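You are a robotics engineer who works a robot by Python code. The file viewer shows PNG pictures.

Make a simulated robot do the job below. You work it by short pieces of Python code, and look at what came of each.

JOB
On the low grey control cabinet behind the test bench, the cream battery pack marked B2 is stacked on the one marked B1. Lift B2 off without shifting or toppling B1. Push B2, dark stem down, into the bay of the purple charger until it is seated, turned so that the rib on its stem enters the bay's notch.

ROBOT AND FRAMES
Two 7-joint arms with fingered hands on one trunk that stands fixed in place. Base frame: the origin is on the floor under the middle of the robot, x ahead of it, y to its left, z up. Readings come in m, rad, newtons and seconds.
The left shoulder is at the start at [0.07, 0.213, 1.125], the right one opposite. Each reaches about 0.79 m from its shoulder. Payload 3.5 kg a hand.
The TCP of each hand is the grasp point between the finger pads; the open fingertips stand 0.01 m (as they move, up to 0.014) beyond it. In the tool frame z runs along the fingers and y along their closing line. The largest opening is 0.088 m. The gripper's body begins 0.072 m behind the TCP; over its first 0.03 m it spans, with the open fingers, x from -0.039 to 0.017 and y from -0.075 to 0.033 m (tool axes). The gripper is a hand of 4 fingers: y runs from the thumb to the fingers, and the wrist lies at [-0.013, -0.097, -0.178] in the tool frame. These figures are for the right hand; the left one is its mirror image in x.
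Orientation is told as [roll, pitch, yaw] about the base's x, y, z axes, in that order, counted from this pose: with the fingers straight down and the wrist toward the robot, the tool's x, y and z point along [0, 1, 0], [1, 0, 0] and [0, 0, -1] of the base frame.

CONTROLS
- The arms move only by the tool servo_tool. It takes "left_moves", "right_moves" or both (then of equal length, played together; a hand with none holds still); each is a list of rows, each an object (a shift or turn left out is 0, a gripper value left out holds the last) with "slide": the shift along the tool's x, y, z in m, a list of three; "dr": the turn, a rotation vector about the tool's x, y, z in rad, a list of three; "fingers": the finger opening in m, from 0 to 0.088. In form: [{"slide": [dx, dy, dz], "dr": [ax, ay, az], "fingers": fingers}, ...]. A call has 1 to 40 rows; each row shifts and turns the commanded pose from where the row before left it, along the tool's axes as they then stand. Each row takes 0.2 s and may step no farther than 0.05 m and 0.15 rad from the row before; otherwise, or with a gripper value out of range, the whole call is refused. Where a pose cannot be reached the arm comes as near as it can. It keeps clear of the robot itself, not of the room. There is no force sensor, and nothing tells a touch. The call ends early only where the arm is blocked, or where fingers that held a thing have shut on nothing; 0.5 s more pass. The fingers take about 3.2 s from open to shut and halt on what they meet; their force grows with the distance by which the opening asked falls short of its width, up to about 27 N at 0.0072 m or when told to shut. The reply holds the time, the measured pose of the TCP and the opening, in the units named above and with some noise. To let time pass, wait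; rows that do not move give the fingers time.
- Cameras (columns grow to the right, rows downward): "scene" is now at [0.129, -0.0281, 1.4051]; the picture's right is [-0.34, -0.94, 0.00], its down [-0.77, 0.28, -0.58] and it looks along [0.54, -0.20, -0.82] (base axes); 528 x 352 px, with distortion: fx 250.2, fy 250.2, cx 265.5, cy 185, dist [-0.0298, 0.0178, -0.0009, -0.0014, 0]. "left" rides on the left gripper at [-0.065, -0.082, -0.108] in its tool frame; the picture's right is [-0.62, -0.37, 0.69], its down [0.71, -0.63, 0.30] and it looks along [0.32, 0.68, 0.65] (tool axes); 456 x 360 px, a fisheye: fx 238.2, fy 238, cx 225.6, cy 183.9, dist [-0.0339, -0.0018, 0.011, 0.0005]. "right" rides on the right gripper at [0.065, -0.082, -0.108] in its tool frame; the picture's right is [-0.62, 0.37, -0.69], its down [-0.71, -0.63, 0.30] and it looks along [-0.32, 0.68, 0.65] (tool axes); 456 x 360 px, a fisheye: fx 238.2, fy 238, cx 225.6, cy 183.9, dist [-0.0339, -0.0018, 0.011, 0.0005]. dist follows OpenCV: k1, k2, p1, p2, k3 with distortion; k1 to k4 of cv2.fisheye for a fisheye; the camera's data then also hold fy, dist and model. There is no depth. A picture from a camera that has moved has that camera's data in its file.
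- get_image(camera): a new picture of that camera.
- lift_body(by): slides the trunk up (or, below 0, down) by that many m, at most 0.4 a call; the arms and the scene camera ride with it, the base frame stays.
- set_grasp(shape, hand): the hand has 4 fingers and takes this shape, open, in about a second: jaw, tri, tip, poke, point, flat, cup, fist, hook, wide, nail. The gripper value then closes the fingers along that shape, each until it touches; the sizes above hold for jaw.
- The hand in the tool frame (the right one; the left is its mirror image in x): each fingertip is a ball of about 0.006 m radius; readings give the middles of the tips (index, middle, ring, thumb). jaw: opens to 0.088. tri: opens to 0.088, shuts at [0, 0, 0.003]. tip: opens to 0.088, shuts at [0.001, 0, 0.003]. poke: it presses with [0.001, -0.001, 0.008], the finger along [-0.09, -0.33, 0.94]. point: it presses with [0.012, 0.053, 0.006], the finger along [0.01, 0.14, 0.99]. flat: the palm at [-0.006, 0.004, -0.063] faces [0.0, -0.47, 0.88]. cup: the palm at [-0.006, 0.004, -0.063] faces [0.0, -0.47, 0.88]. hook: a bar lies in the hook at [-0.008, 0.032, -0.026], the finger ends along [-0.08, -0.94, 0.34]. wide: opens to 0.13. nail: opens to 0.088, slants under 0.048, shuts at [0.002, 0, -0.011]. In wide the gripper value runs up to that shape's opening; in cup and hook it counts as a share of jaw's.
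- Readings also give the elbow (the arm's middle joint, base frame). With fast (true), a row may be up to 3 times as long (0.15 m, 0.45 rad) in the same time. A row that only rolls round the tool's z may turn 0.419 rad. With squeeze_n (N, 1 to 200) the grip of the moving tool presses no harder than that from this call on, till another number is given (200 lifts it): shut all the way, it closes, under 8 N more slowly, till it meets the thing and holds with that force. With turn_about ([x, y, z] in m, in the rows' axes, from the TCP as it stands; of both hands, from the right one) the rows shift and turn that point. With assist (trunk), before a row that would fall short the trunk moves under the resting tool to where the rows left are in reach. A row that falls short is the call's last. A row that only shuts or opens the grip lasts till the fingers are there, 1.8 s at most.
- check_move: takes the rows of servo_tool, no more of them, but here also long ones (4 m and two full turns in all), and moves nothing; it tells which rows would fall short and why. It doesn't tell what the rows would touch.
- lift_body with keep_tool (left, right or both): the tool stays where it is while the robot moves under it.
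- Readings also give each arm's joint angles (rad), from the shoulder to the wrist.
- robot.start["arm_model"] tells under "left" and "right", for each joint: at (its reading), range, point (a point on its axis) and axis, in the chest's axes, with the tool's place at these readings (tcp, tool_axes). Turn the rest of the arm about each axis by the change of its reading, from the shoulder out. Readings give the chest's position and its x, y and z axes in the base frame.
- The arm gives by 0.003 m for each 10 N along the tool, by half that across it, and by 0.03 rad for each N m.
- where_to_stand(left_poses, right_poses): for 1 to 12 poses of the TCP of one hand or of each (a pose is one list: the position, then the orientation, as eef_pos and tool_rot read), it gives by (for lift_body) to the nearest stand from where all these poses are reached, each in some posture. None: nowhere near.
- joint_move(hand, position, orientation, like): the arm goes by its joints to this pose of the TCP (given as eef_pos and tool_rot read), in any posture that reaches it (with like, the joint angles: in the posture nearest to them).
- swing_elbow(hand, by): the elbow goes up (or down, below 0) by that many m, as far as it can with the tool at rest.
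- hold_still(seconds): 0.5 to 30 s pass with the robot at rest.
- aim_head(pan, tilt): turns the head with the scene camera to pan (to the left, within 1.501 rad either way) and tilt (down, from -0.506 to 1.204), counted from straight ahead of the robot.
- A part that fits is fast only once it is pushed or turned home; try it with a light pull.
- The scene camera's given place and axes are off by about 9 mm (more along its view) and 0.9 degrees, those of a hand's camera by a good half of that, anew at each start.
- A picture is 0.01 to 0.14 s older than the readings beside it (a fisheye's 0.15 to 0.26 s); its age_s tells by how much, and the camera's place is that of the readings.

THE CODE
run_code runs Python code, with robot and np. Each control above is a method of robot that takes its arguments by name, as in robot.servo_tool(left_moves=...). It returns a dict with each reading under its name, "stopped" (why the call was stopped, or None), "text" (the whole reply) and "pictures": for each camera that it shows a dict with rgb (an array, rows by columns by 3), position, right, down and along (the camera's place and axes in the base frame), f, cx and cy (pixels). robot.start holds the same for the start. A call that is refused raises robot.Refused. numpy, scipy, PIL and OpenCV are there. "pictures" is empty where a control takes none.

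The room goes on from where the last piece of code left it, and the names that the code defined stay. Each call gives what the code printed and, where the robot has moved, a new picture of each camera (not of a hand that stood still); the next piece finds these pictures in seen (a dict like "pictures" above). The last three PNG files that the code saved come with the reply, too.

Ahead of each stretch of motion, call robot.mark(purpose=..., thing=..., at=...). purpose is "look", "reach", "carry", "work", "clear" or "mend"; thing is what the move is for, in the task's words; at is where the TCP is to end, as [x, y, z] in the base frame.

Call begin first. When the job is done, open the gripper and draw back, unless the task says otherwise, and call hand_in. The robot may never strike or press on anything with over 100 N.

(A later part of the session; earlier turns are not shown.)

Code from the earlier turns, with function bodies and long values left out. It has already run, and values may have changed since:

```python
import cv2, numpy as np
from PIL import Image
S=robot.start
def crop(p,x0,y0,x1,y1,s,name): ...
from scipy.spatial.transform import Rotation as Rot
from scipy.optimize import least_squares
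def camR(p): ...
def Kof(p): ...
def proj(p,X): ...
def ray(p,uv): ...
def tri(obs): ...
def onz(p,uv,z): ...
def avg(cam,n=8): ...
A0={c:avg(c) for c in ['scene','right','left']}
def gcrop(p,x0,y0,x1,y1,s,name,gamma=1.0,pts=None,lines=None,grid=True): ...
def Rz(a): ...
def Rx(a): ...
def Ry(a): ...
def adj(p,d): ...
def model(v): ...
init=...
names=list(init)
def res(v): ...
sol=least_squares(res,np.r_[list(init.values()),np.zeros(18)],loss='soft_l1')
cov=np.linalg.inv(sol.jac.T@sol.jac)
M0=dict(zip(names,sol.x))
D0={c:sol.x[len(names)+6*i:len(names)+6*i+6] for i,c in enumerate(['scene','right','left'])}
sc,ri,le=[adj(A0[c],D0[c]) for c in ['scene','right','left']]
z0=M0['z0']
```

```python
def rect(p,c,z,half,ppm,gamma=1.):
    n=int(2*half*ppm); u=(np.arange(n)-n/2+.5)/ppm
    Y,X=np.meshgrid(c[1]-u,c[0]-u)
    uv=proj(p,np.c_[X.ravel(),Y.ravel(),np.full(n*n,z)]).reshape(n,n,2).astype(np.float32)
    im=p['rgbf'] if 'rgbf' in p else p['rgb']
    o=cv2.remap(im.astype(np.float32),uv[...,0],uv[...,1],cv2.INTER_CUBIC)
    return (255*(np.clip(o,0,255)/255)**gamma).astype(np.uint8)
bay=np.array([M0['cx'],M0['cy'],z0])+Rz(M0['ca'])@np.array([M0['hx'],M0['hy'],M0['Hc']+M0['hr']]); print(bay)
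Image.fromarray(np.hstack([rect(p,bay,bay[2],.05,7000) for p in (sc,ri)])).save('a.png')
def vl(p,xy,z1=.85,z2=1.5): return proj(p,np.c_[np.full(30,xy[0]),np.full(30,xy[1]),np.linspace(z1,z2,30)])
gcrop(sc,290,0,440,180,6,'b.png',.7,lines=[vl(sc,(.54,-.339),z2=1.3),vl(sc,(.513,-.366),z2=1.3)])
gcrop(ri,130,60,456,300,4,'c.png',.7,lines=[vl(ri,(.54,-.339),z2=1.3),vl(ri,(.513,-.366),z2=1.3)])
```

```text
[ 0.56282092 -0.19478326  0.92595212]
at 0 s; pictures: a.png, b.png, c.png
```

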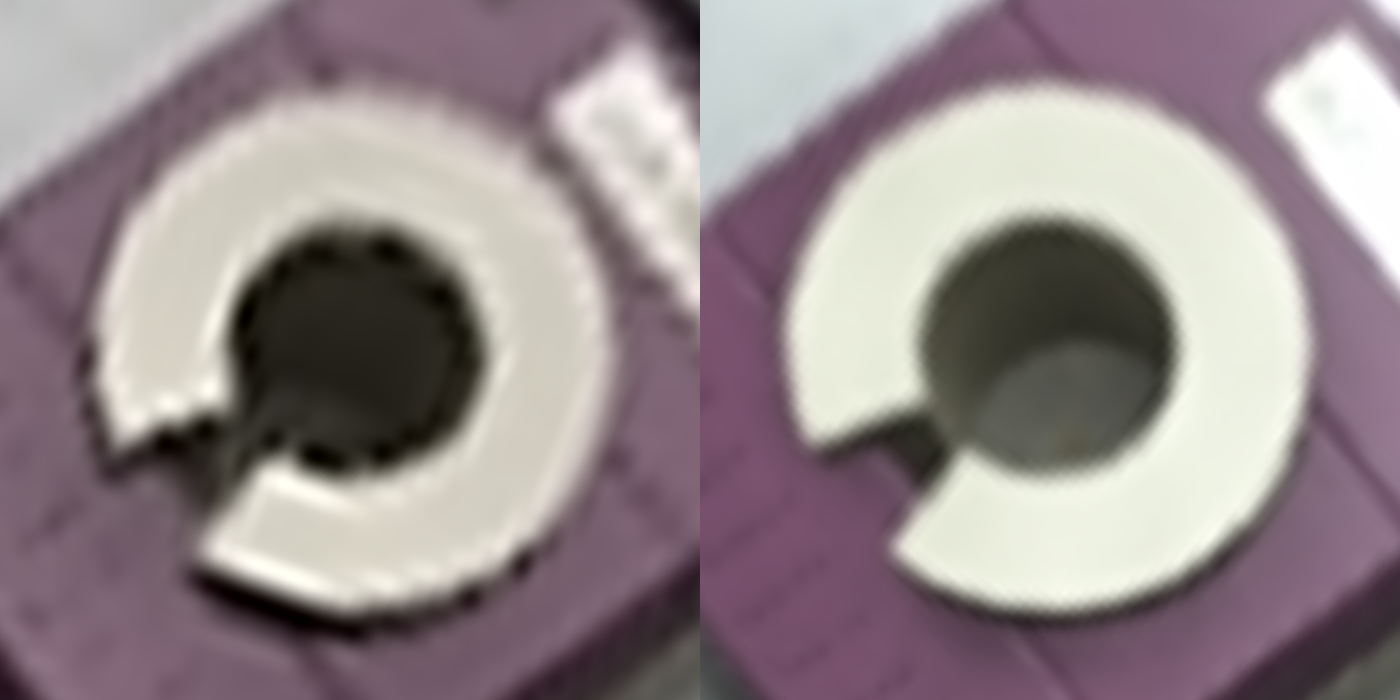

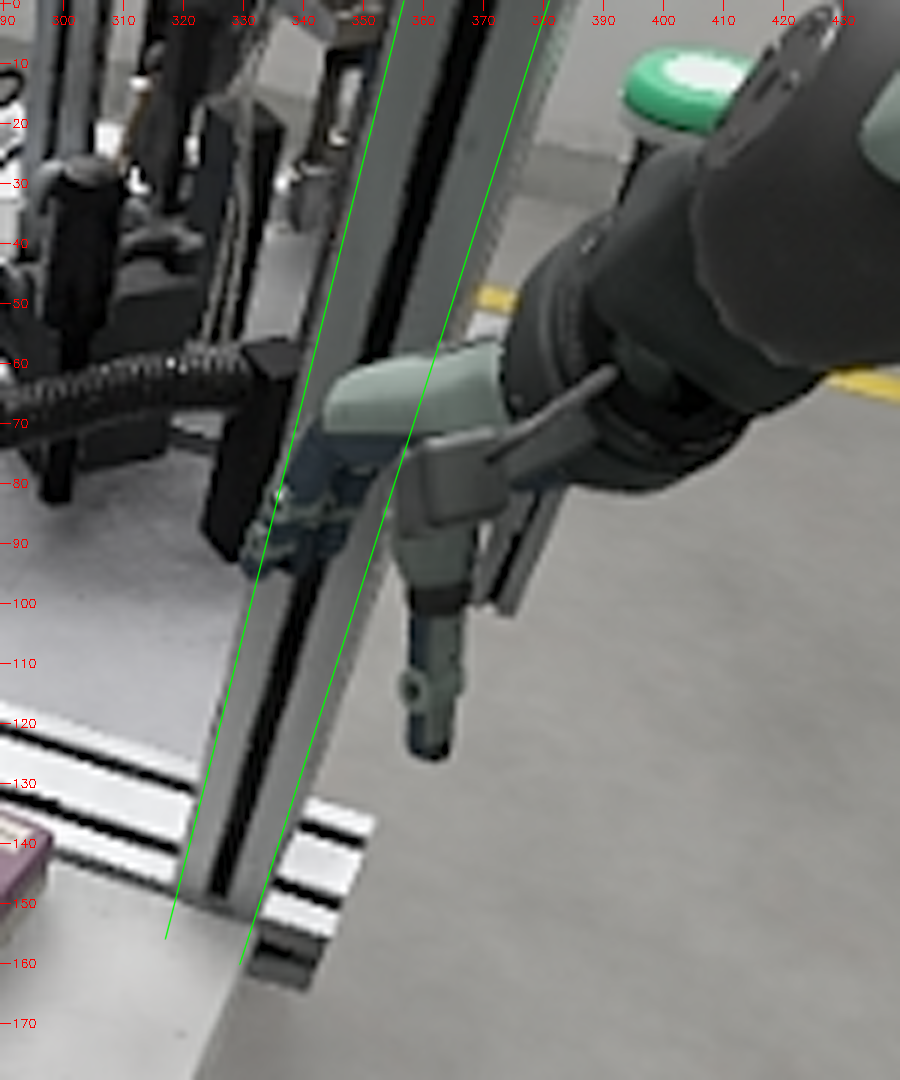

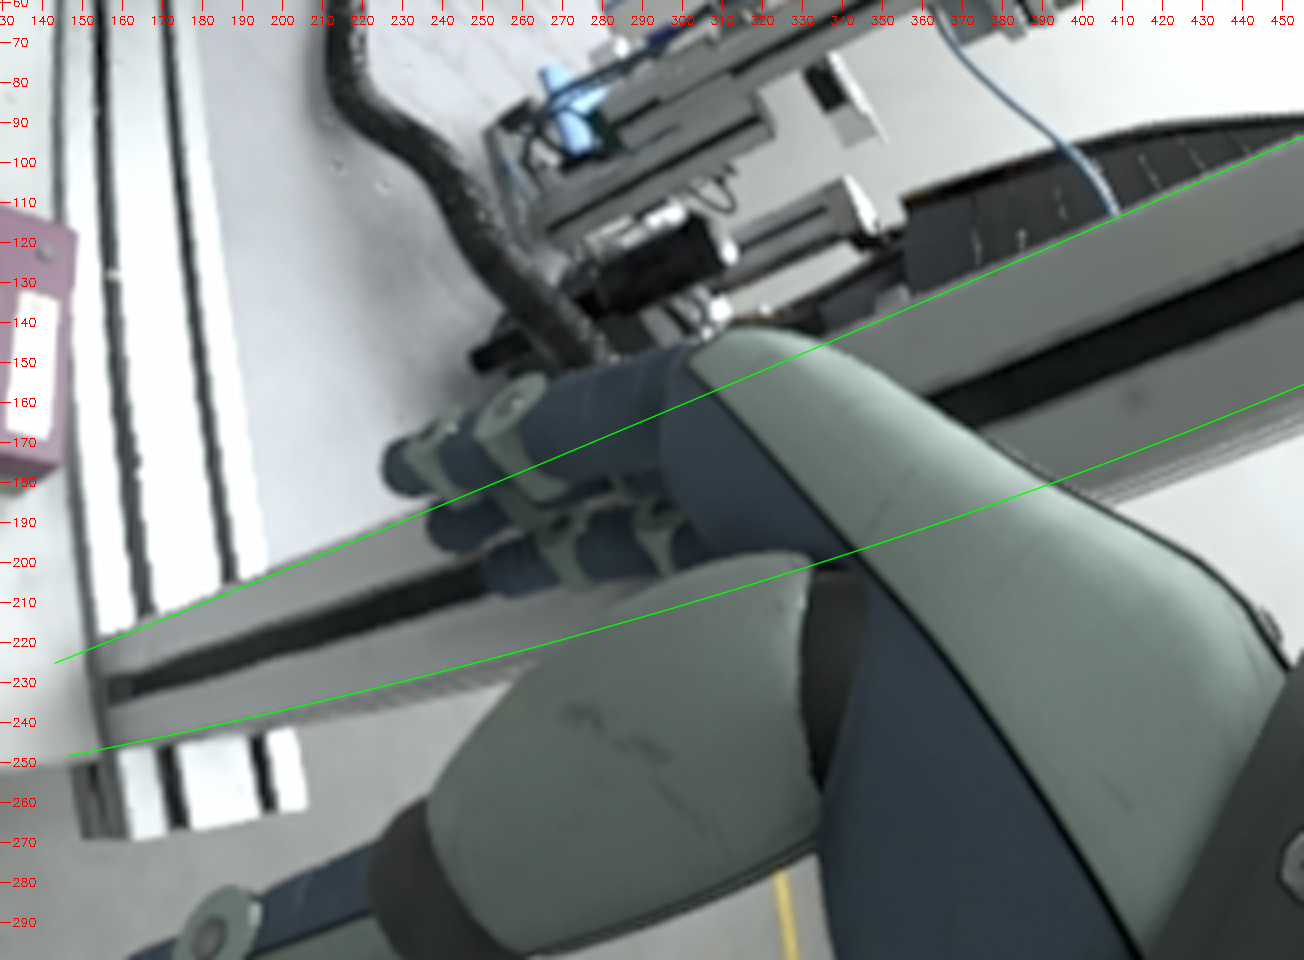

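```python
import time
AM=S['arm_model']; CH=np.array(S['chest position']); CA=np.array(S['chest axes']).T
R0=np.array([[0,1,0],[1,0,0],[0,0,-1.]]).T
def rpy2R(r): return Rot.from_euler('xyz',r).as_matrix()@R0
def R2rpy(R): return Rot.from_matrix(R@R0.T).as_euler('xyz')
def ortho(R):
    u,s,vt=np.linalg.svd(R); return u@vt
CA=ortho(CA)
ARM={}
for h in AM:
    a=AM[h]; ax=np.array(a['axis']); ax/=np.linalg.norm(ax,axis=1)[:,None]
    K=np.array([[[0,-v[2],v[1]],[v[2],0,-v[0]],[-v[1],v[0],0]] for v in ax])
    ARM[h]=dict(at=np.array(a['at']),rng=np.array(a['range']),pt=np.array(a['point']),ax=ax,K=K,K2=K@K,tcp=np.array(a['tcp']),T=ortho(np.array(a['tool_axes']).T))
def fk(h,q,dz=0):
    a=ARM[h]; R=CA.copy(); t=CH+np.array([0,0,dz]); pts=[];axs=[]
    d=q-a['at']; s=np.sin(d); c=1-np.cos(d)
    for i in range(7):
        pts.append(R@a['pt'][i]+t); axs.append(R@a['ax'][i])
        Ri=np.eye(3)+s[i]*a['K'][i]+c[i]*a['K2'][i]
        t=t+R@(a['pt'][i]-Ri@a['pt'][i]); R=R@Ri
    return R@a['tcp']+t,R@a['T'],np.array(pts),np.array(axs)
def logR(R):
    v=np.array([R[2,1]-R[1,2],R[0,2]-R[2,0],R[1,0]-R[0,1]])/2; s=np.linalg.norm(v); c=(np.trace(R)-1)/2
    return v*(np.arctan2(s,c)/s) if s>1e-9 else v
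def ik(h,p,R,q0,dz=0,it=60,marg=.04,null=0.):
    a=ARM[h]; lo=a['rng'][:,0]+marg; hi=a['rng'][:,1]-marg; q=np.clip(np.array(q0,float),lo,hi)
    for k in range(it):
        x,Rc,pts,axs=fk(h,q,dz)
        e=np.r_[p-x,.2*logR(R@Rc.T)]
        if np.linalg.norm(e)<1e-4: break
        J=np.vstack([np.cross(axs,x-pts).T,.2*axs.T])
        free=np.ones(7,bool)
        for _ in range(3):
            Jf=J*free; dq=Jf.T@np.linalg.solve(Jf@Jf.T+1e-4*np.eye(6),e)
            bad=((q<=lo+1e-9)&(dq<0))|((q>=hi-1e-9)&(dq>0))
            if not bad.any(): break
            free&=~bad
        m=np.abs(dq).max()
        if m>.4: dq*=.4/m
        if m<1e-4: break
        q=np.clip(q+dq,lo,hi)
    return q,np.linalg.norm(e)
for h in ARM:
    x,R,pts,axs=fk(h,np.array(S[h+'_joint angles'])); print(h,x,R2rpy(R),pts.round(3))
t=time.time()
rng=np.random.default_rng(0)
def ikm(h,p,R,dz,n=4):
    best=None
    for i in range(n):
        q0=ARM[h]['at'] if i==0 else rng.uniform(ARM[h]['rng'][:,0],ARM[h]['rng'][:,1])*.7+.3*ARM[h]['rng'].mean(1)
        q,e=ik(h,p,R,q0,dz,it=40)
        if best is None or e<best[1]: best=(q,e)
        if e<5e-4: break
    return best
G=np.array([.6386,-.0254,1.022]); I=np.array([bay[0],bay[1],.947]); turn=np.radians(-140)
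out=[]
for h in ['right','left']:
  for face in [0,90,180]:
    for ty in [-60,-45,-30,-15,0,15,30,45,60]:
      for tx in [-30,0,30]:
        Rg=Rz(np.radians(face-2.8))@R0@Ry(np.radians(ty))@Rx(np.radians(tx)); Ri=Rz(turn)@Rg
        sh=np.array([.07,.213 if h=='left' else -.213]); wv=np.array([.013 if h=='left' else -.013,-.097,-.178])
        if max(np.linalg.norm((G+Rg@wv)[:2]-sh),np.linalg.norm((I+Ri@wv)[:2]-sh))>.62: continue
        eg=[ikm(h,G,Rg,dz)[1] for dz in (-.1,0.,.1)]
        ei=[ikm(h,I,Ri,dz)[1] for dz in (-.1,0.,.1)]
        print(h,face,ty,tx,np.round(eg,3),np.round(ei,3))
print(time.time()-t)
```

```text
left [0.53508851 0.16078409 1.11911917] [-0.00090037 -0.00243989 -0.00204955] [[0.07  0.146 1.125]
 [0.07  0.214 1.125]
 [0.105 0.248 1.199]
 [0.209 0.31  1.368]
 [0.379 0.167 1.338]
 [0.438 0.174 1.297]
 [0.471 0.174 1.253]]
right [ 0.45814673 -0.31946087  1.09612396] [ 0.00043388 -0.00052311 -0.00065344] [[ 0.07  -0.145  1.125]
 [ 0.07  -0.212  1.125]
 [ 0.083 -0.289  1.166]
 [ 0.139 -0.458  1.275]
 [ 0.311 -0.324  1.325]
 [ 0.361 -0.332  1.274]
 [ 0.394 -0.332  1.23 ]]
right 0 -30 0 [0.    0.017 0.   ] [0.051 0.031 0.031]
right 0 -15 0 [0. 0. 0.] [0.025 0.006 0.011]
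right 0 -15 30 [0.053 0.034 0.031] [0. 0. 0.]
right 0 0 0 [0. 0. 0.] [0.001 0.    0.   ]
right 0 0 30 [0.037 0.015 0.007] [0. 0. 0.]
right 0 15 0 [0. 0. 0.] [0.    0.007 0.027]
right 0 15 30 [0.021 0.    0.   ] [0. 0. 0.]
right 0 30 -30 [0. 0. 0.] [0.132 0.118 0.046]
right 0 30 0 [0. 0. 0.] [0.042 0.029 0.026]
right 0 30 30 [0.004 0.    0.   ] [0. 0. 0.]
right 0 45 -30 [0. 0. 0.] [0.135 0.058 0.071]
right 0 45 0 [0. 0. 0.] [0.004 0.038 0.025]
right 0 45 30 [0. 0. 0.] [0. 0. 0.]
right 0 60 -30 [0. 0. 0.] [0.083 0.132 0.055]
right 0 60 0 [0. 0. 0.] [0.061 0.021 0.   ]
right 0 60 30 [0. 0. 0.] [0. 0. 0.]
right 90 -60 -30 [0. 0. 0.] [0.053 0.016 0.   ]
right 90 -60 0 [0. 0. 0.] [0.008 0.078 0.077]
right 90 -45 -30 [0. 0. 0.] [0.033 0.036 0.029]
right 90 -45 0 [0. 0. 0.] [0.052 0.042 0.041]
right 90 -45 30 [0. 0. 0.] [0.027 0.017 0.03 ]
right 90 -30 -30 [0. 0. 0.] [0.013 0.016 0.02 ]
right 90 -30 0 [0. 0. 0.] [0.004 0.005 0.004]
right 90 -30 30 [0. 0. 0.] [0. 0. 0.]
right 90 -15 -30 [0. 0. 0.] [0.    0.    0.004]
right 90 -15 0 [0. 0. 0.] [0. 0. 0.]
right 90 -15 30 [0.003 0.    0.   ] [0. 0. 0.]
right 90 0 -30 [0. 0. 0.] [0. 0. 0.]
right 90 0 0 [0.017 0.    0.   ] [0. 0. 0.]
right 90 0 30 [0.052 0.026 0.02 ] [0. 0. 0.]
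right 90 15 -30 [0.019 0.009 0.016] [0. 0. 0.]
right 180 -60 30 [0. 0. 0.] [0. 0. 0.]
right 180 -45 30 [0. 0. 0.] [0. 0. 0.]
right 180 -30 30 [0.003 0.    0.   ] [0. 0. 0.]
right 180 -15 30 [0.02 0.   0.  ] [0. 0. 0.]
right 180 0 30 [0.036 0.015 0.006] [0. 0. 0.]
left 0 30 0 [0.017 0.    0.   ] [0.009 0.006 0.02 ]
left 0 45 0 [0.018 0.007 0.006] [0. 0. 0.]
left 0 60 0 [0.082 0.021 0.024] [0. 0. 0.]
left 90 -60 -30 [0.054 0.138 0.045] [0. 0. 0.]
left 90 -60 0 [0.008 0.039 0.   ] [0.017 0.025 0.041]
left 90 -45 0 [0.045 0.04  0.   ] [0.019 0.008 0.024]
left 90 -30 0 [0.063 0.053 0.049] [0.    0.    0.004]
left 90 -15 0 [0.046 0.028 0.068] [0. 0. 0.]
1.9457066059112549
at 0 s; pictures: none, as the robot has not moved
```

```python
p0=np.array(S['right_eef_pos']); Rs=rpy2R(S['right_tool_rot'])
def rows_from(poses,p,R,fingers=None):
    rows=[]
    for i,(p2,R2) in enumerate(poses):
        r={'slide':[float(x) for x in R.T@(p2-p)],'dr':[float(x) for x in logR(R.T@R2)]}
        if fingers is not None: r['fingers']=float(fingers[i])
        rows.append(r); p,R=p2,R2
    return rows
def slerp(Ra,Rb,s): return Ra@Rot.from_rotvec(s*logR(Ra.T@Rb)).as_matrix()
up=np.array([0,0,1.])
for ty,tx in [(0,0),(-10,0),(-15,0),(-20,0),(-10,-10),(0,-15),(-5,-15),(-15,-10),(0,-25),(-20,10)]:
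    Rg=Rz(np.radians(87.2))@R0@Ry(np.radians(ty))@Rx(np.radians(tx)); Ri=Rz(turn)@Rg
    Gp=G-up*.004
    poses=[((p0+Gp+up*.06)/2+np.array([-.02,.01,0]),slerp(Rs,Rg,.5)),(Gp+up*.06,Rg),(Gp,Rg),(Gp+up*.03,Rg)]
    for s in (.25,.5,.75,1): poses.append(((Gp+up*.03)*(1-s)+s*(I+up*.07),Rz(turn*s)@Rg))
    poses.append((I,Ri))
    r=robot.check_move(right_moves=rows_from(poses,p0,Rs))
    w=robot.where_to_stand(right_poses=[list(map(float,np.r_[p,R2rpy(R)])) for p,R in poses])
    print(ty,tx,r['text'],w['text'])
def circ(c,r,n=40,R=np.eye(3)):
    a=np.linspace(0,2*np.pi,n); return c+(np.c_[np.cos(a),np.sin(a),0*a]*r)@R.T
def sph(p,c,r):
    v=c-p['position']; v/=np.linalg.norm(v); a=np.cross(v,[0,0,1.]); a/=np.linalg.norm(a); b=np.cross(v,a)
    return proj(p,circ(c,r,R=np.c_[a,b,v]))
tips=p0+np.array(S['right_fingertips'])@Rs.T
gcrop(A0['right'],140,140,300,340,6,'a.png',.7,lines=[sph(A0['right'],t,.006) for t in tips])
print(Rs.T@(A0['right']['position']-p0), Rs.T@camR(A0['right']))
```

```text
0 0 right hand would fall short: row 2 (row 2: the arm is stretched; short by 0.006 m and 0.035 rad; another posture of the arm reaches the last pose; with assist the robot looks for a place from which the rows are in reach)
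right fingertips at the last pose, as now bent (base frame): [[0.595, -0.23, 0.947], [0.584, -0.239, 0.946], [0.573, -0.247, 0.949], [0.531, -0.154, 0.947]] by: None
-10 0 every row is in reach
right fingertips at the last pose, as now bent (base frame): [[0.595, -0.23, 0.946], [0.584, -0.239, 0.947], [0.573, -0.247, 0.953], [0.531, -0.154, 0.947]] by: 0.1
-15 0 every row is in reach
right fingertips at the last pose, as now bent (base frame): [[0.594, -0.23, 0.945], [0.584, -0.239, 0.948], [0.574, -0.247, 0.955], [0.531, -0.154, 0.947]] by: 0.1
-20 0 every row is in reach
right fingertips at the last pose, as now bent (base frame): [[0.594, -0.23, 0.945], [0.584, -0.239, 0.949], [0.574, -0.247, 0.956], [0.531, -0.154, 0.947]] by: 0.1
-10 -10 every row is in reach
right fingertips at the last pose, as now bent (base frame): [[0.596, -0.229, 0.954], [0.585, -0.238, 0.956], [0.574, -0.246, 0.961], [0.53, -0.156, 0.939]] by: 0.1
0 -15 every row is in reach
right fingertips at the last pose, as now bent (base frame): [[0.594, -0.229, 0.959], [0.584, -0.238, 0.959], [0.572, -0.246, 0.961], [0.532, -0.155, 0.934]] by: None
-5 -15 every row is in reach
right fingertips at the last pose, as now bent (base frame): [[0.595, -0.229, 0.959], [0.584, -0.238, 0.959], [0.573, -0.246, 0.963], [0.531, -0.156, 0.934]] by: None
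-15 -10 every row is in reach
right fingertips at the last pose, as now bent (base frame): [[0.596, -0.229, 0.954], [0.586, -0.238, 0.956], [0.575, -0.245, 0.963], [0.53, -0.156, 0.939]] by: 0.0
0 -25 every row is in reach
right fingertips at the last pose, as now bent (base frame): [[0.592, -0.227, 0.967], [0.582, -0.236, 0.967], [0.57, -0.244, 0.97], [0.534, -0.158, 0.926]] by: None
-20 10 every row is in reach
right fingertips at the last pose, as now bent (base frame): [[0.591, -0.231, 0.937], [0.581, -0.24, 0.941], [0.571, -0.248, 0.948], [0.533, -0.153, 0.956]] by: 0.1
[ 0.06591877 -0.08342873 -0.10931859] [[-0.62029938 -0.71377761 -0.32519255]
 [ 0.36647894 -0.63029724  0.68441112]
 [-0.6934853   0.30536357  0.65255745]]
at 0 s; pictures: scene, a.png
```

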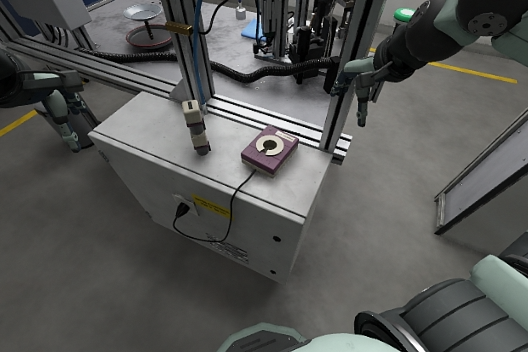

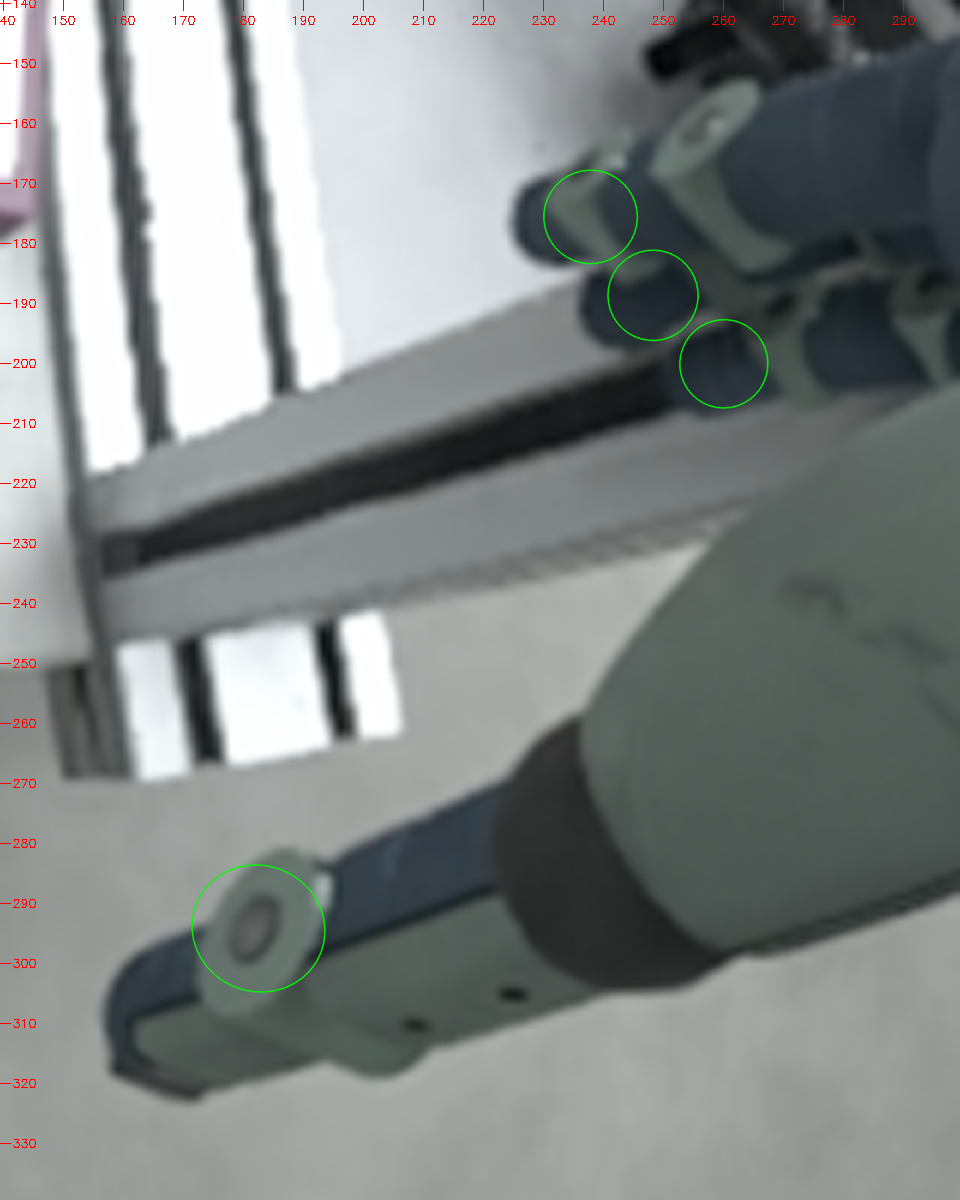

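```python
for ty in (-12,-15,-20):
  for dG,dI,dy in [((.015,.01,.01),(0,0,-.02),-8),((0,0,0),(-.015,-.015,-.01),-8),((0,0,0),(.015,.015,-.01),-8),((.025,0,0),(0,0,-.01),-15)]:
    Rg=Rz(np.radians(87.2))@R0@Ry(np.radians(ty)); tn=turn+np.radians(dy)
    Gp=G+np.array(dG); Ip=I+np.array(dI)
    poses=[((p0+Gp+up*.06)/2+np.array([-.02,.01,0]),slerp(Rs,Rg,.5)),(Gp+up*.05,Rg),(Gp,Rg),(Gp+up*.03,Rg)]
    for s in (.25,.5,.75,1): poses.append(((Gp+up*.03)*(1-s)+s*(Ip+up*.07),Rz(tn*s)@Rg))
    poses.append((Ip,Rz(tn)@Rg))
    print(ty,dG,dI,dy,robot.check_move(right_moves=rows_from(poses,p0,Rs))['text'].split('\n')[0])
Rg=Rz(np.radians(87.2))@R0@Ry(np.radians(-15))
pre=G+up*.052
def bez(P,s):
    P=[np.array(x,float) for x in P]
    while len(P)>1: P=[a*(1-s)+b*s for a,b in zip(P[:-1],P[1:])]
    return P[0]
ctrl=[p0,p0+np.array([0,.11,0]),pre+np.array([-.06,-.06,.02]),pre]
def postdist(X):
    c=np.array([.5265,-.3525])+.02*np.array([.707,-.707]); d=(X[:,:2]-c)@Rz(np.pi/4)[:2,:2]
    return np.linalg.norm(np.maximum(np.abs(d)-.02,0),axis=1)
hp=np.array([[-.023,.05,0],[-.023,.052,-.03],[0.005,.05,0],[0,-.05,0],[-.013,-.097,-.178],[-.013,-.04,-.11]])
for s in np.linspace(0,1,11):
    p=bez(ctrl,s); R=slerp(Rs,Rg,s); print(round(s,1),p.round(3),postdist(p+hp@R.T).round(3))
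```

```text
-12 (0.015, 0.01, 0.01) (0, 0, -0.02) -8 every row is in reach
-12 (0, 0, 0) (-0.015, -0.015, -0.01) -8 every row is in reach
-12 (0, 0, 0) (0.015, 0.015, -0.01) -8 every row is in reach
-12 (0.025, 0, 0) (0, 0, -0.01) -15 every row is in reach
-15 (0.015, 0.01, 0.01) (0, 0, -0.02) -8 every row is in reach
-15 (0, 0, 0) (-0.015, -0.015, -0.01) -8 every row is in reach
-15 (0, 0, 0) (0.015, 0.015, -0.01) -8 every row is in reach
-15 (0.025, 0, 0) (0, 0, -0.01) -15 every row is in reach
-20 (0.015, 0.01, 0.01) (0, 0, -0.02) -8 every row is in reach
-20 (0, 0, 0) (-0.015, -0.015, -0.01) -8 every row is in reach
-20 (0, 0, 0) (0.015, 0.015, -0.01) -8 right hand would fall short: row 8, 9 (row 8: the arm would meet the robot's body; short by 0.012 m and 0.175 rad; another posture of the arm reaches the last pose; with assist the robot looks for a place from which the rows are in reach)
-20 (0.025, 0, 0) (0, 0, -0.01) -15 right hand would fall short: row 8, 9 (row 8: the arm would meet the robot's body; short by 0.015 m and 0.192 rad; another posture of the arm reaches the last pose; with assist the robot looks for a place from which the rows are in reach)
0.0 [ 0.462 -0.322  1.094] [0.016 0.014 0.035 0.11  0.15  0.095]
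0.1 [ 0.466 -0.288  1.094] [0.041 0.041 0.068 0.12  0.154 0.106]
0.2 [ 0.475 -0.254  1.094] [0.078 0.079 0.106 0.129 0.154 0.119]
0.3 [ 0.489 -0.22   1.093] [0.119 0.122 0.145 0.136 0.154 0.13 ]
0.4 [ 0.507 -0.187  1.093] [0.162 0.165 0.184 0.144 0.154 0.142]
0.5 [ 0.528 -0.155  1.092] [0.205 0.208 0.223 0.157 0.152 0.16 ]
0.6 [ 0.551 -0.124  1.09 ] [0.247 0.249 0.26  0.176 0.155 0.183]
0.7 [ 0.574 -0.095  1.087] [0.287 0.289 0.294 0.2   0.165 0.208]
0.8 [ 0.597 -0.069  1.084] [0.323 0.324 0.326 0.226 0.182 0.235]
0.9 [ 0.619 -0.045  1.079] [0.355 0.356 0.353 0.253 0.203 0.261]
1.0 [ 0.639 -0.025  1.074] [0.382 0.382 0.375 0.28  0.226 0.285]
at 0 s; pictures: scene
```

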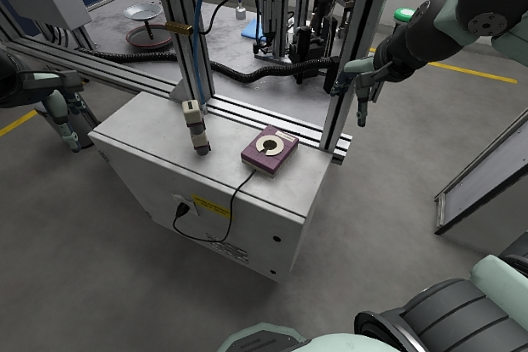

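```python
Rg=Rz(np.radians(87.2))@R0@Ry(np.radians(-12))
tc=Rs.T@(A0['right']['position']-p0); Rc=Rs.T@camR(A0['right'])
def simcam(p,R):
    q=dict(A0['right']); q['position']=p+R@tc; q['right'],q['down'],q['along']=(R@Rc).T; return q
for s in (.3,.4,.5,.6,.7,1):
    c=simcam(bez(ctrl,s),slerp(Rs,Rg,s)); print(s,proj(c,[bay,G,G-up*.13]).round(0).tolist())
cmd=[p0.copy(),Rs.copy()]
LOG=[]
def go(poses,fingers=None,**kw):
    rows=rows_from(poses,cmd[0],cmd[1],fingers)
    r=robot.servo_tool(right_moves=rows,**kw)
    cmd[0],cmd[1]=poses[-1][0].copy(),poses[-1][1].copy()
    LOG.append(r)
    print(r['stopped']); print('\n'.join(l for l in r['text'].split('\n') if not l.startswith('left')))
    print('cmd',cmd[0].round(4),R2rpy(cmd[1]).round(3))
    return r
s1=.5
ss=np.linspace(0,s1,8)[1:]
poses=[(bez(ctrl,s),slerp(Rs,Rg,s)) for s in ss]
print(robot.check_move(right_moves=rows_from(poses,*cmd))['text'])
robot.mark(purpose='reach',thing='battery pack B2',at=[float(x) for x in G])
r=go(poses)
A1={c:avg(c,6) for c in ['scene','right','left']}; r1=r
```

```text
0.3 [[154.0, 209.0], [194.0, 67.0], [146.0, 110.0]]
0.4 [[153.0, 242.0], [209.0, 97.0], [156.0, 135.0]]
0.5 [[142.0, 273.0], [218.0, 128.0], [159.0, 160.0]]
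0.6 [[122.0, 301.0], [219.0, 158.0], [156.0, 184.0]]
0.7 [[93.0, 322.0], [214.0, 185.0], [147.0, 204.0]]
1 [[-34.0, 312.0], [166.0, 229.0], [100.0, 230.0]]
every row is in reach
right fingertips at the last pose, as now bent (base frame): [[0.558, -0.116, 1.092], [0.568, -0.126, 1.093], [0.578, -0.136, 1.097], [0.49, -0.188, 1.09]]
None
time: 2.6
right_eef_pos: [0.5271, -0.1536, 1.0915]
right_tool_rot: [-0.105, -0.045, 0.762]
right_gripper_width: 0.0877
right_shape: jaw
right_fingertips: [[0.0051, 0.0492, 0.0015], [-0.0095, 0.0501, 0.0026], [-0.0233, 0.0498, 0.0004], [0.0002, -0.0499, 0.0005]]
right_joint angles: [2.484, 0.733, 0.993, 1.81, 0.813, -0.328, -1.124]
right_elbow: [0.2234, -0.3921, 1.3023]
right joints allow a turn about the tool's z of: [2.094, -3.316]
trunk travel left (down, up): [-0.688, 0.152]
chest position: [0.0029, 0.0004, 1.1244]
chest axes: [[1.0, 0.0, -0.003], [0.0, 1.0, 0.0004], [0.003, -0.0004, 1.0]]
head pan, tilt: [-0.344, 0.953]
cmd [ 0.5279 -0.1547  1.0915] [-0.103 -0.041  0.761]
at 3 s; pictures: scene, right
```

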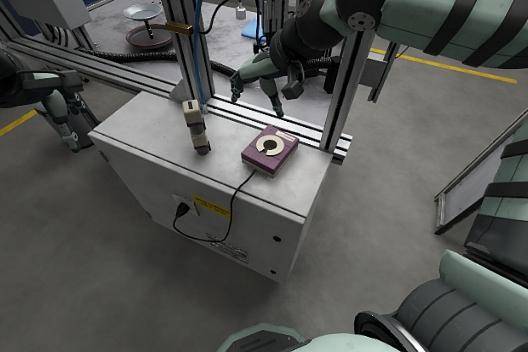

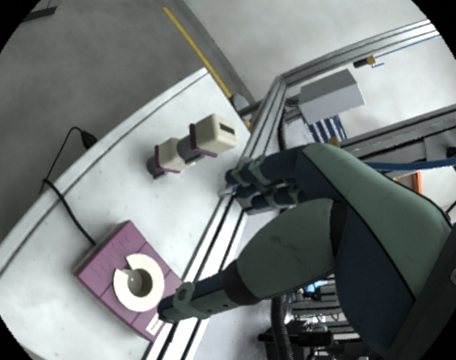

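```python
gcrop(A1['right'],138,105,245,187,11,'a.png',.7)
gcrop(A1['right'],68,215,190,348,8,'b.png',.8)
for c in A1: print(c,A1[c]['position'],A1[c]['along'],A1[c]['right'],seen.get(c,{}).get('position'))
R1=rpy2R(r1['right_tool_rot']); p1=np.array(r1['right_eef_pos'])
print(R1.T@(A1['right']['position']-p1), R1.T@camR(A1['right']))
```

```text
scene [ 0.1295 -0.0275  1.4047] [ 0.5429 -0.1955 -0.8167] [-3.379e-01 -9.412e-01  6.000e-04] [ 0.1295 -0.0275  1.4047]
right [ 0.4096 -0.1577  1.1897] [ 0.7836  0.2086 -0.5852] [ 0.6177 -0.1617  0.7696] [ 0.4096 -0.1577  1.1897]
left [0.4556 0.0939 1.2243] [ 0.6828  0.3244 -0.6547] [-0.3712 -0.6177 -0.6933] [0.4556 0.0939 1.2243]
[ 0.06702608 -0.08333025 -0.10968078] [[-0.61948283 -0.71533053 -0.3233315 ]
 [ 0.3695213  -0.6291163   0.6838616 ]
 [-0.6926002   0.30416264  0.65405661]]
at 3 s; pictures: a.png, b.png
```

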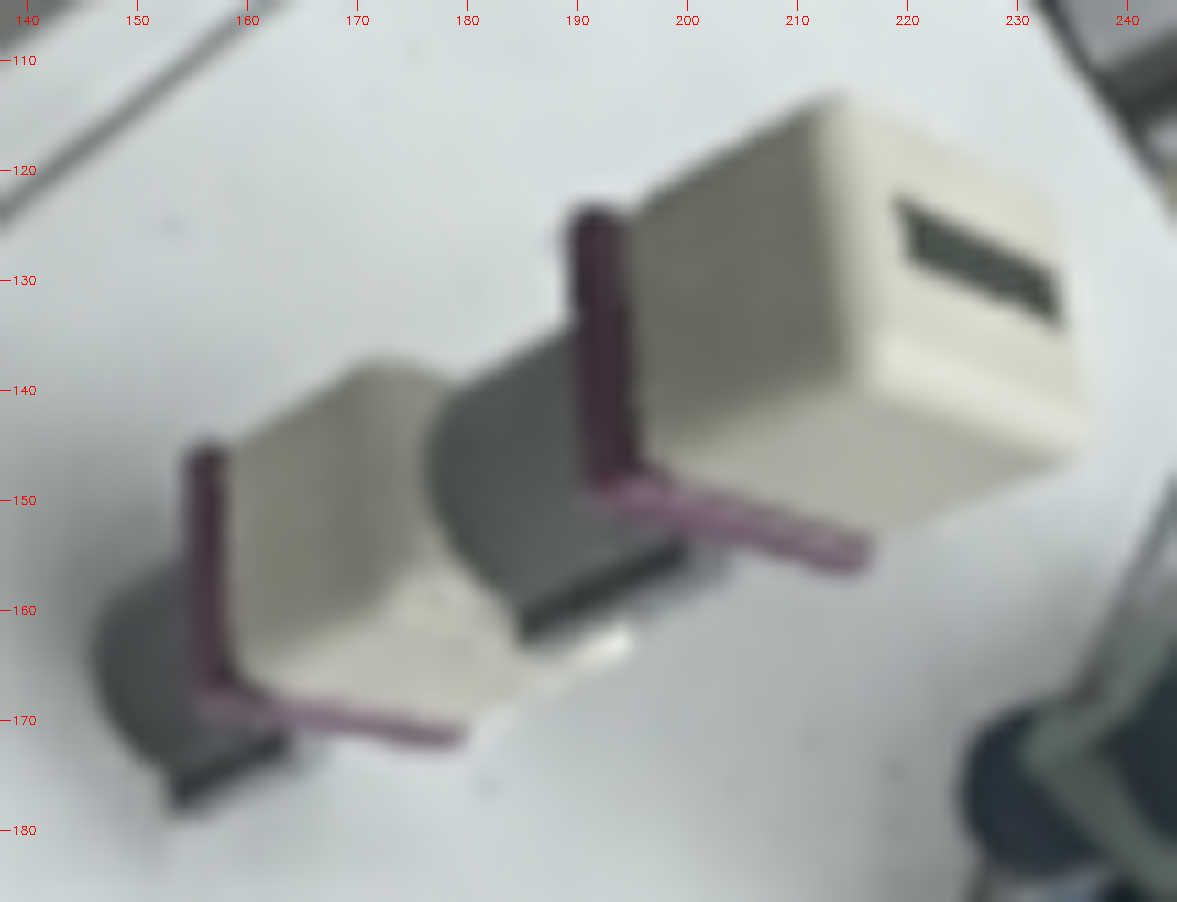

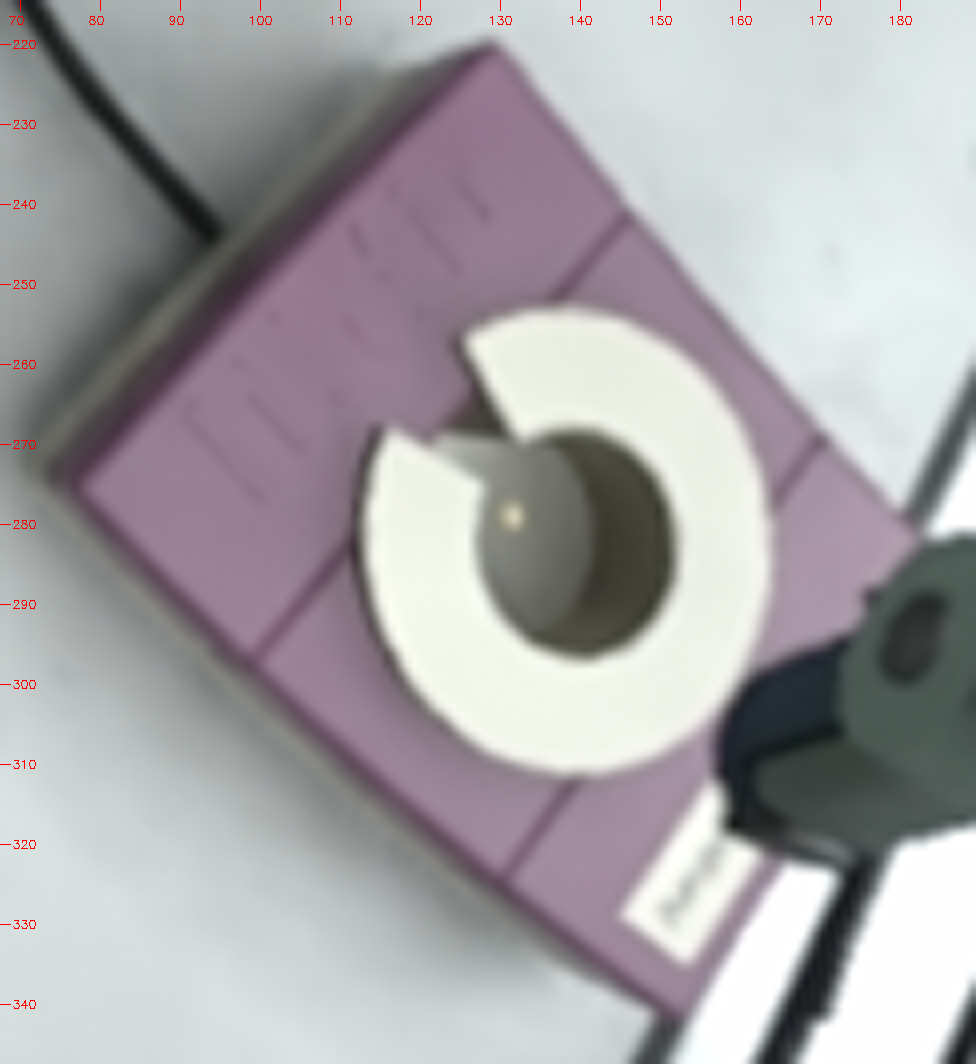

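```python
from scipy.ndimage import map_coordinates
# first: point based
extra1={0:(191.5,123.3),1:(193,149),3:(216.3,155),4:(156.3,145),5:(156.7,168),7:(179.3,171.7),8:(226.6,128.4),9:(129.5,219.3),11:(152.7,342.3),12:(77,275.3),17:(139.7,282.4)}
def res2(v):
    r=list(res(v)); d=v[len(names)+6:len(names)+12]; c=adj(A1['right'],d); mm=model(v)
    for i,uv in extra1.items(): r+=list((proj(c,mm[i][0])[0]-uv)/.4)
    return np.array(r)
sol=least_squares(res2,sol.x,loss='soft_l1'); cov=np.linalg.inv(sol.jac.T@sol.jac)
print({n:(round(float(x),4),round(float(s),4)) for n,x,s in zip(names,sol.x,np.sqrt(np.diag(cov)))})
print(sol.x[len(names):].reshape(3,6).round(4)); print(res2(sol.x)[-20:].round(1))
M0=dict(zip(names,sol.x)); D0={c:sol.x[len(names)+6*i:len(names)+6*i+6] for i,c in enumerate(['scene','right','left'])}

def sdbox(X,c,h,r=0):
    q=np.abs(X-c)-(np.array(h)-r); return np.linalg.norm(np.maximum(q,0),axis=-1)+np.minimum(q.max(-1),0)-r
def sd_bat(X,m):
    a=np.stack([np.hypot(X[...,0],X[...,1])-m['rs'],np.abs(X[...,2]-m['h1']/2)-m['h1']/2],-1)
    cyl=np.linalg.norm(np.maximum(a,0),axis=-1)+np.minimum(a.max(-1),0)
    return np.minimum.reduce([cyl,sdbox(X,[0,-m['rl']/2,(m['h1']+m['rz'])/2],[m['rw'],m['rl']/2,(m['h1']-m['rz'])/2]),
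        sdbox(X,[0,0,(m['h1']+m['h2'])/2],[m['w2'],m['w'],(m['h2']-m['h1'])/2]),
        sdbox(X,[0,0,(m['h1']+m['H'])/2],[m['bl'],m['bw'],(m['H']-m['h1'])/2],m['rr'])])
def seg(a,b,n,m=.15):
    a=np.array(a,float);b=np.array(b,float); s=np.linspace(m,1-m,n)[:,None]; t=(b-a)/np.linalg.norm(b-a)
    return a+(b-a)*s,np.tile(t,(n,1))
def arc(c,r,a0,a1,n):
    a=np.linspace(a0,a1,n); return np.array(c)+r*np.c_[np.cos(a),np.sin(a),0*a],np.c_[-np.sin(a),np.cos(a),0*a]
def box_sil(c,h,r,cam,n,skip_bottom=False):
    E=[]; c=np.array(c,float); h=np.array(h,float)-r
    for k in range(3):
        i,j=[(1,2),(0,2),(0,1)][k]
        for si in(-1,1):
            for sj in(-1,1):
                a=c.copy(); a[i]+=si*h[i]; a[j]+=sj*h[j]; v=cam-a; b=a.copy(); a[k]-=h[k]; b[k]+=h[k]
                ok=(si*v[i]>0)!=(sj*v[j]>0)
                if skip_bottom and k<2 and sj<0: ok=False
                nn=np.zeros(3); nn[i]=si*abs(v[j]); nn[j]=sj*abs(v[i]); nn/=np.linalg.norm(nn)
                E.append(seg(a+r*nn,b+r*nn,n[k])+(ok,))
    return E
def bat_edges(m,cam):
    E=box_sil([0,0,(m['h1']+m['h2'])/2],[m['w2'],m['w'],(m['h2']-m['h1'])/2],0,cam,(10,8,1))
    E+=box_sil([0,0,(m['h1']+m['H'])/2+.002],[m['bl'],m['bw'],(m['H']-m['h1'])/2-.002],m['rr'],cam,(8,6,7),True)
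    E+=box_sil([0,-(m['rl']+m['rs']-.002)/2,(m['h1']+m['rz'])/2],[m['rw'],(m['rl']-m['rs']+.002)/2,(m['h1']-m['rz'])/2],0,cam,(2,2,8))
    for s in(-1,1):
        E.append(seg([-m['bl'],s*m['bw'],m['h2']],[m['bl'],s*m['bw'],m['h2']],8,.2)+(s*cam[1]>.04,))
        E.append(seg([s*m['bl'],-m['bw'],m['h2']],[s*m['bl'],m['bw'],m['h2']],7,.2)+(s*cam[0]>.04,))
        E.append(seg([-m['ll'],s*m['lw'],m['H']+.0003],[m['ll'],s*m['lw'],m['H']+.0003],6)+(True,))
        E.append(seg([s*m['ll'],-m['lw'],m['H']+.0003],[s*m['ll'],m['lw'],m['H']+.0003],2,.35)+(True,))
        az=np.arctan2(cam[1],cam[0]); da=np.arccos(min(1,m['rs']/np.hypot(cam[0],cam[1]))); x,y=m['rs']*np.cos(az+s*da),m['rs']*np.sin(az+s*da)
        E.append(seg([x,y,0],[x,y,m['h1']],9,.08)+(abs(np.angle(np.exp(1j*(az+s*da+np.pi/2))))>.9,))
    E.append(arc([0,0,0],m['rs'],az-da,az+da,16)+(True,))
    return E
def chg_edges(m,cam):
    L,W=m['L'],m['W']; z=-m['hr']; ox,oy=m['ox'],m['oy']; E=[]
    for s in(-1,1):
        E.append(seg([ox-L,oy+s*W,z],[ox+L,oy+s*W,z],16,.08)+(s*cam[1]<W or s*cam[1]-W>.35*cam[2],))
        E.append(seg([ox+s*L,oy-W,z],[ox+s*L,oy+W,z],14,.08)+(s*cam[0]<L or s*cam[0]-L>.35*cam[2],))
        E.append(seg([-m['Ri']*np.cos(m['ni']),s*m['Ri']*np.sin(m['ni']),0],[-m['Ro']*np.cos(m['no']),s*m['Ro']*np.sin(m['no']),0],6,.2)+(True,))
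    E.append(arc([0,0,0],m['Ro'],-2.75,2.75,50)+(True,)); E.append(arc([0,0,0],m['Ri'],-2.65,2.65,36)+(True,))
    return E
def objpose(m,o,V):
    if o=='C': return np.array([m['cx'],m['cy'],m['cz']]),Rz(m['ca'])
    if o=='B1': return np.array([m['b1x'],m['b1y'],m['z0']]),Rz(m['b1a'])
    if o=='B2': return np.array([m['b2x'],m['b2y'],m['z0']+m['H']]),Rz(m['b2a'])
    p,R=V['tool']; k=o
    return p+R@np.array([m[k+'x'],m[k+'y'],m[k+'z']]),R@RH0@Rot.from_rotvec([m[k+'a'],m[k+'b'],m[k+'c']]).as_matrix()
def vcam(m,V): return adj(V['p'],np.array([m[V['cam']+str(i)] for i in range(6)]))
def samples(m,V):
    c=vcam(m,V); Xs=[];Ts=[];oks=[]
    for o in V['objs']:
        t,R=objpose(m,o,V); cl=R.T@(c['position']-t)
        E=(chg_edges if o=='C' else bat_edges)(m,cl)
        Xs.append(np.vstack([e[0] for e in E])@R.T+t); Ts.append(np.vstack([e[1] for e in E])@R.T); oks.append(np.concatenate([[bool(e[2])]*len(e[0]) for e in E]))
    return c,np.vstack(Xs),np.vstack(Ts),np.concatenate(oks)
def match(m,V,rg=2.):
    c,X,T,ok=samples(m,V); ok=ok.copy()
    d=c['position']-X; d/=np.linalg.norm(d,axis=1)[:,None]; Pm=X[:,None]+d[:,None]*np.arange(.002,.16,.001)[None,:,None]
    for o in V['objs']:
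        if o!='C':
            t,R=objpose(m,o,V); ok&=sd_bat((Pm-t)@R,m).min(1)>-.0001
    uv=proj(c,X); tt=proj(c,X+T*1e-4)-uv; tt/=np.linalg.norm(tt,axis=1)[:,None]; n=np.c_[-tt[:,1],tt[:,0]]
    im=V['p']['rgbf']; Hh,Ww=im.shape[:2]
    ok&=(uv[:,0]>3)&(uv[:,0]<Ww-4)&(uv[:,1]>3)&(uv[:,1]<Hh-4)
    if V['cam']!='scene': ok&=np.hypot(uv[:,0]-225.6,uv[:,1]-183.9)<255
    for poly in V.get('mask',[]):
        pl=np.array(poly,np.float32); ok&=np.array([cv2.pointPolygonTest(pl,(float(a),float(b)),True)<-1.5 for a,b in uv])
    s=np.arange(-rg-.5,rg+.51,.1); Q=uv[:,None]+n[:,None]*s[None,:,None]
    pr=np.stack([map_coordinates(im[...,k],[Q[...,1],Q[...,0]],order=3,mode='nearest') for k in range(3)],-1)
    g=np.linalg.norm(pr[:,10:]-pr[:,:-10],axis=-1); sg=s[5:-5]; k=g.argmax(1); gm=g.max(1)
    V['vis']=ok.copy()
    ok&=(k>0)&(k<len(sg)-1)&(gm>14)
    V['m']=(ok,uv+n*sg[k][:,None],n,np.clip(gm/50,.3,1))
def fit(m,views,free,iters=(2.5,1.5,1.2),pri=None,verbose=True):
    m=dict(m); m_init=dict(m)
    for rg in iters:
        for V in views: match(m,V,rg)
        def f(x):
            mm=dict(m); mm.update(zip(free,x)); r=[]
            for V in views:
                c,X,T,_=samples(mm,V); ok,q,n,w=V['m']; r.append((((proj(c,X)-q)*n).sum(1)*w/.4)[ok]*V.get('w',1))
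            r.append(np.array([(mm[k]-PRI[k][0])/PRI[k][1] if k in PRI else (mm[k]-m_init[k])/.1 for k in free]))
            return np.concatenate(r)
        so=least_squares(f,[m[k] for k in free],loss='soft_l1',x_scale=.001,max_nfev=15); m.update(zip(free,so.x))
    if verbose:
        sd=np.sqrt(np.diag(np.linalg.inv(so.jac.T@so.jac)))
        print(' '.join(f'{k}={m[k]:.4f}({s:.4f})' for k,s in zip(free,sd))); print('rms',np.sqrt(np.mean(so.fun**2))*.4,len(so.fun))
    return m
def show(m,V,box,s,name,gamma=.7):
    match(m,V,1.2); c,X,T,_=samples(m,V); gcrop(V['p'],*box,s,name,gamma,pts=proj(c,X)[V['vis']])
bay=np.array([M0['cx'],M0['cy'],M0['z0']])+Rz(M0['ca'])@np.array([M0['hx'],M0['hy'],M0['Hc']+M0['hr']])
m=dict(rs=.0165,h1=.037,h2=.041,H=M0['H'],rl=.0225,rw=.003,rz=.001,w=.0172,w2=.0222,bl=.021,bw=.016,rr=.004,ll=.0125,lw=.0035,L=M0['L'],W=M0['W'],hr=.003,ox=-M0['hx'],oy=-M0['hy'],Ri=.0184,Ro=.0375,ni=.26,no=.26,cx=bay[0],cy=bay[1],cz=bay[2],ca=M0['ca'],**{k:M0[k] for k in ['b1x','b1y','b1a','b2x','b2y','b2a','z0']})
PRI={k:(m[k],.0015) for k in ['rs','h1','h2','rl','rw','rz','w','w2','bl','bw','rr','ll','lw','hr']}
for c in D0:
    k=1 if c=='scene' else .55
    for i in range(6): m[c+str(i)]=D0[c][i]; PRI[c+str(i)]=(0,k*[.005,.005,.008,.009,.009,.009][i])
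thumbmask=[(156,305),(165,296),(176,287),(186,280),(222,270),(260,215),(330,200),(330,300),(210,320),(172,325),(157,319)]
views=[dict(cam=c,p=A0[c],objs=['C','B1','B2']) for c in A0]+[dict(cam='right',p=A1['right'],objs=['C','B1','B2'],mask=[thumbmask])]
t=time.time(); m1=fit(m,views,list(m)); print(time.time()-t)
show(m1,views[3],(138,105,245,187),10,'a.png'); show(m1,views[3],(68,215,190,348),7,'b.png'); show(m1,views[0],(170,90,305,185),8,'c.png')
```

```text
{'b1x': (0.6489, 0.0049), 'b1y': (-0.0302, 0.0025), 'b1a': (-0.0482, 0.0127), 'b2x': (0.6484, 0.0048), 'b2y': (-0.0303, 0.0024), 'b2a': (-0.0423, 0.0143), 'z0': (0.8776, 0.0067), 'H': (0.0784, 0.0012), 'w': (0.0181, 0.0003), 'w2': (0.0224, 0.0004), 'hc': (0.0391, 0.001), 'cx': (0.5724, 0.0039), 'cy': (-0.2066, 0.0013), 'ca': (-0.9171, 0.0049), 'L': (0.0667, 0.0008), 'W': (0.0508, 0.0007), 'Hc': (0.0378, 0.001), 'lx': (0.0526, 0.001), 'ly': (0.034, 0.0009), 'hx': (-0.0028, 0.0006), 'hy': (0.0013, 0.0007), 'hr': (0.0035, 0.001)}
[[ 0.0021  0.0005 -0.0016 -0.0016  0.0055 -0.0065]
 [ 0.0047  0.0019  0.0129  0.0006  0.0049 -0.0008]
 [ 0.0015 -0.0042  0.0015  0.0005  0.0044 -0.008 ]]
[ 0.5 -1.3  0.4  1.1 -0.2  0.2  0.7 -1.7  1.   0.2  0.2  0.4 -0.4  0.3
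  0.6 -0.4 -0.7 -0.1 -0.2 -0.7]
rs=0.0164(0.0002) h1=0.0367(0.0005) h2=0.0442(0.0005) H=0.0772(0.0009) rl=0.0220(0.0003) rw=0.0038(0.0003) rz=0.0004(0.0004) w=0.0200(0.0003) w2=0.0173(0.0005) bl=0.0230(0.0004) bw=0.0186(0.0003) rr=0.0075(0.0006) ll=0.0145(0.0003) lw=0.0041(0.0001) L=0.0659(0.0007) W=0.0501(0.0006) hr=0.0064(0.0006) ox=0.0041(0.0003) oy=0.0000(0.0003) Ri=0.0182(0.0002) Ro=0.0367(0.0004) ni=0.2324(0.0167) no=0.2543(0.0083) cx=0.5651(0.0033) cy=-0.2031(0.0011) cz=0.9281(0.0051) ca=-0.9177(0.0048) b1x=0.6432(0.0042) b1y=-0.0322(0.0023) b1a=-0.0526(0.0098) b2x=0.6432(0.0042) b2y=-0.0321(0.0023) b2a=-0.0485(0.0090) z0=0.8835(0.0054) scene0=0.0008(0.0025) scene1=0.0016(0.0028) scene2=0.0009(0.0040) scene3=0.0032(0.0037) scene4=0.0106(0.0039) scene5=-0.0081(0.0038) right0=0.0037(0.0027) right1=0.0013(0.0009) right2=0.0093(0.0031) right3=-0.0002(0.0031) right4=0.0074(0.0020) right5=-0.0015(0.0029) left0=0.0029(0.0033) left1=-0.0048(0.0025) left2=-0.0014(0.0037) left3=0.0007(0.0036) left4=0.0094(0.0031) left5=-0.0086(0.0039)
rms 0.281234801557672 1075
13.550657272338867
at 3 s; pictures: a.png, b.png, c.png
```

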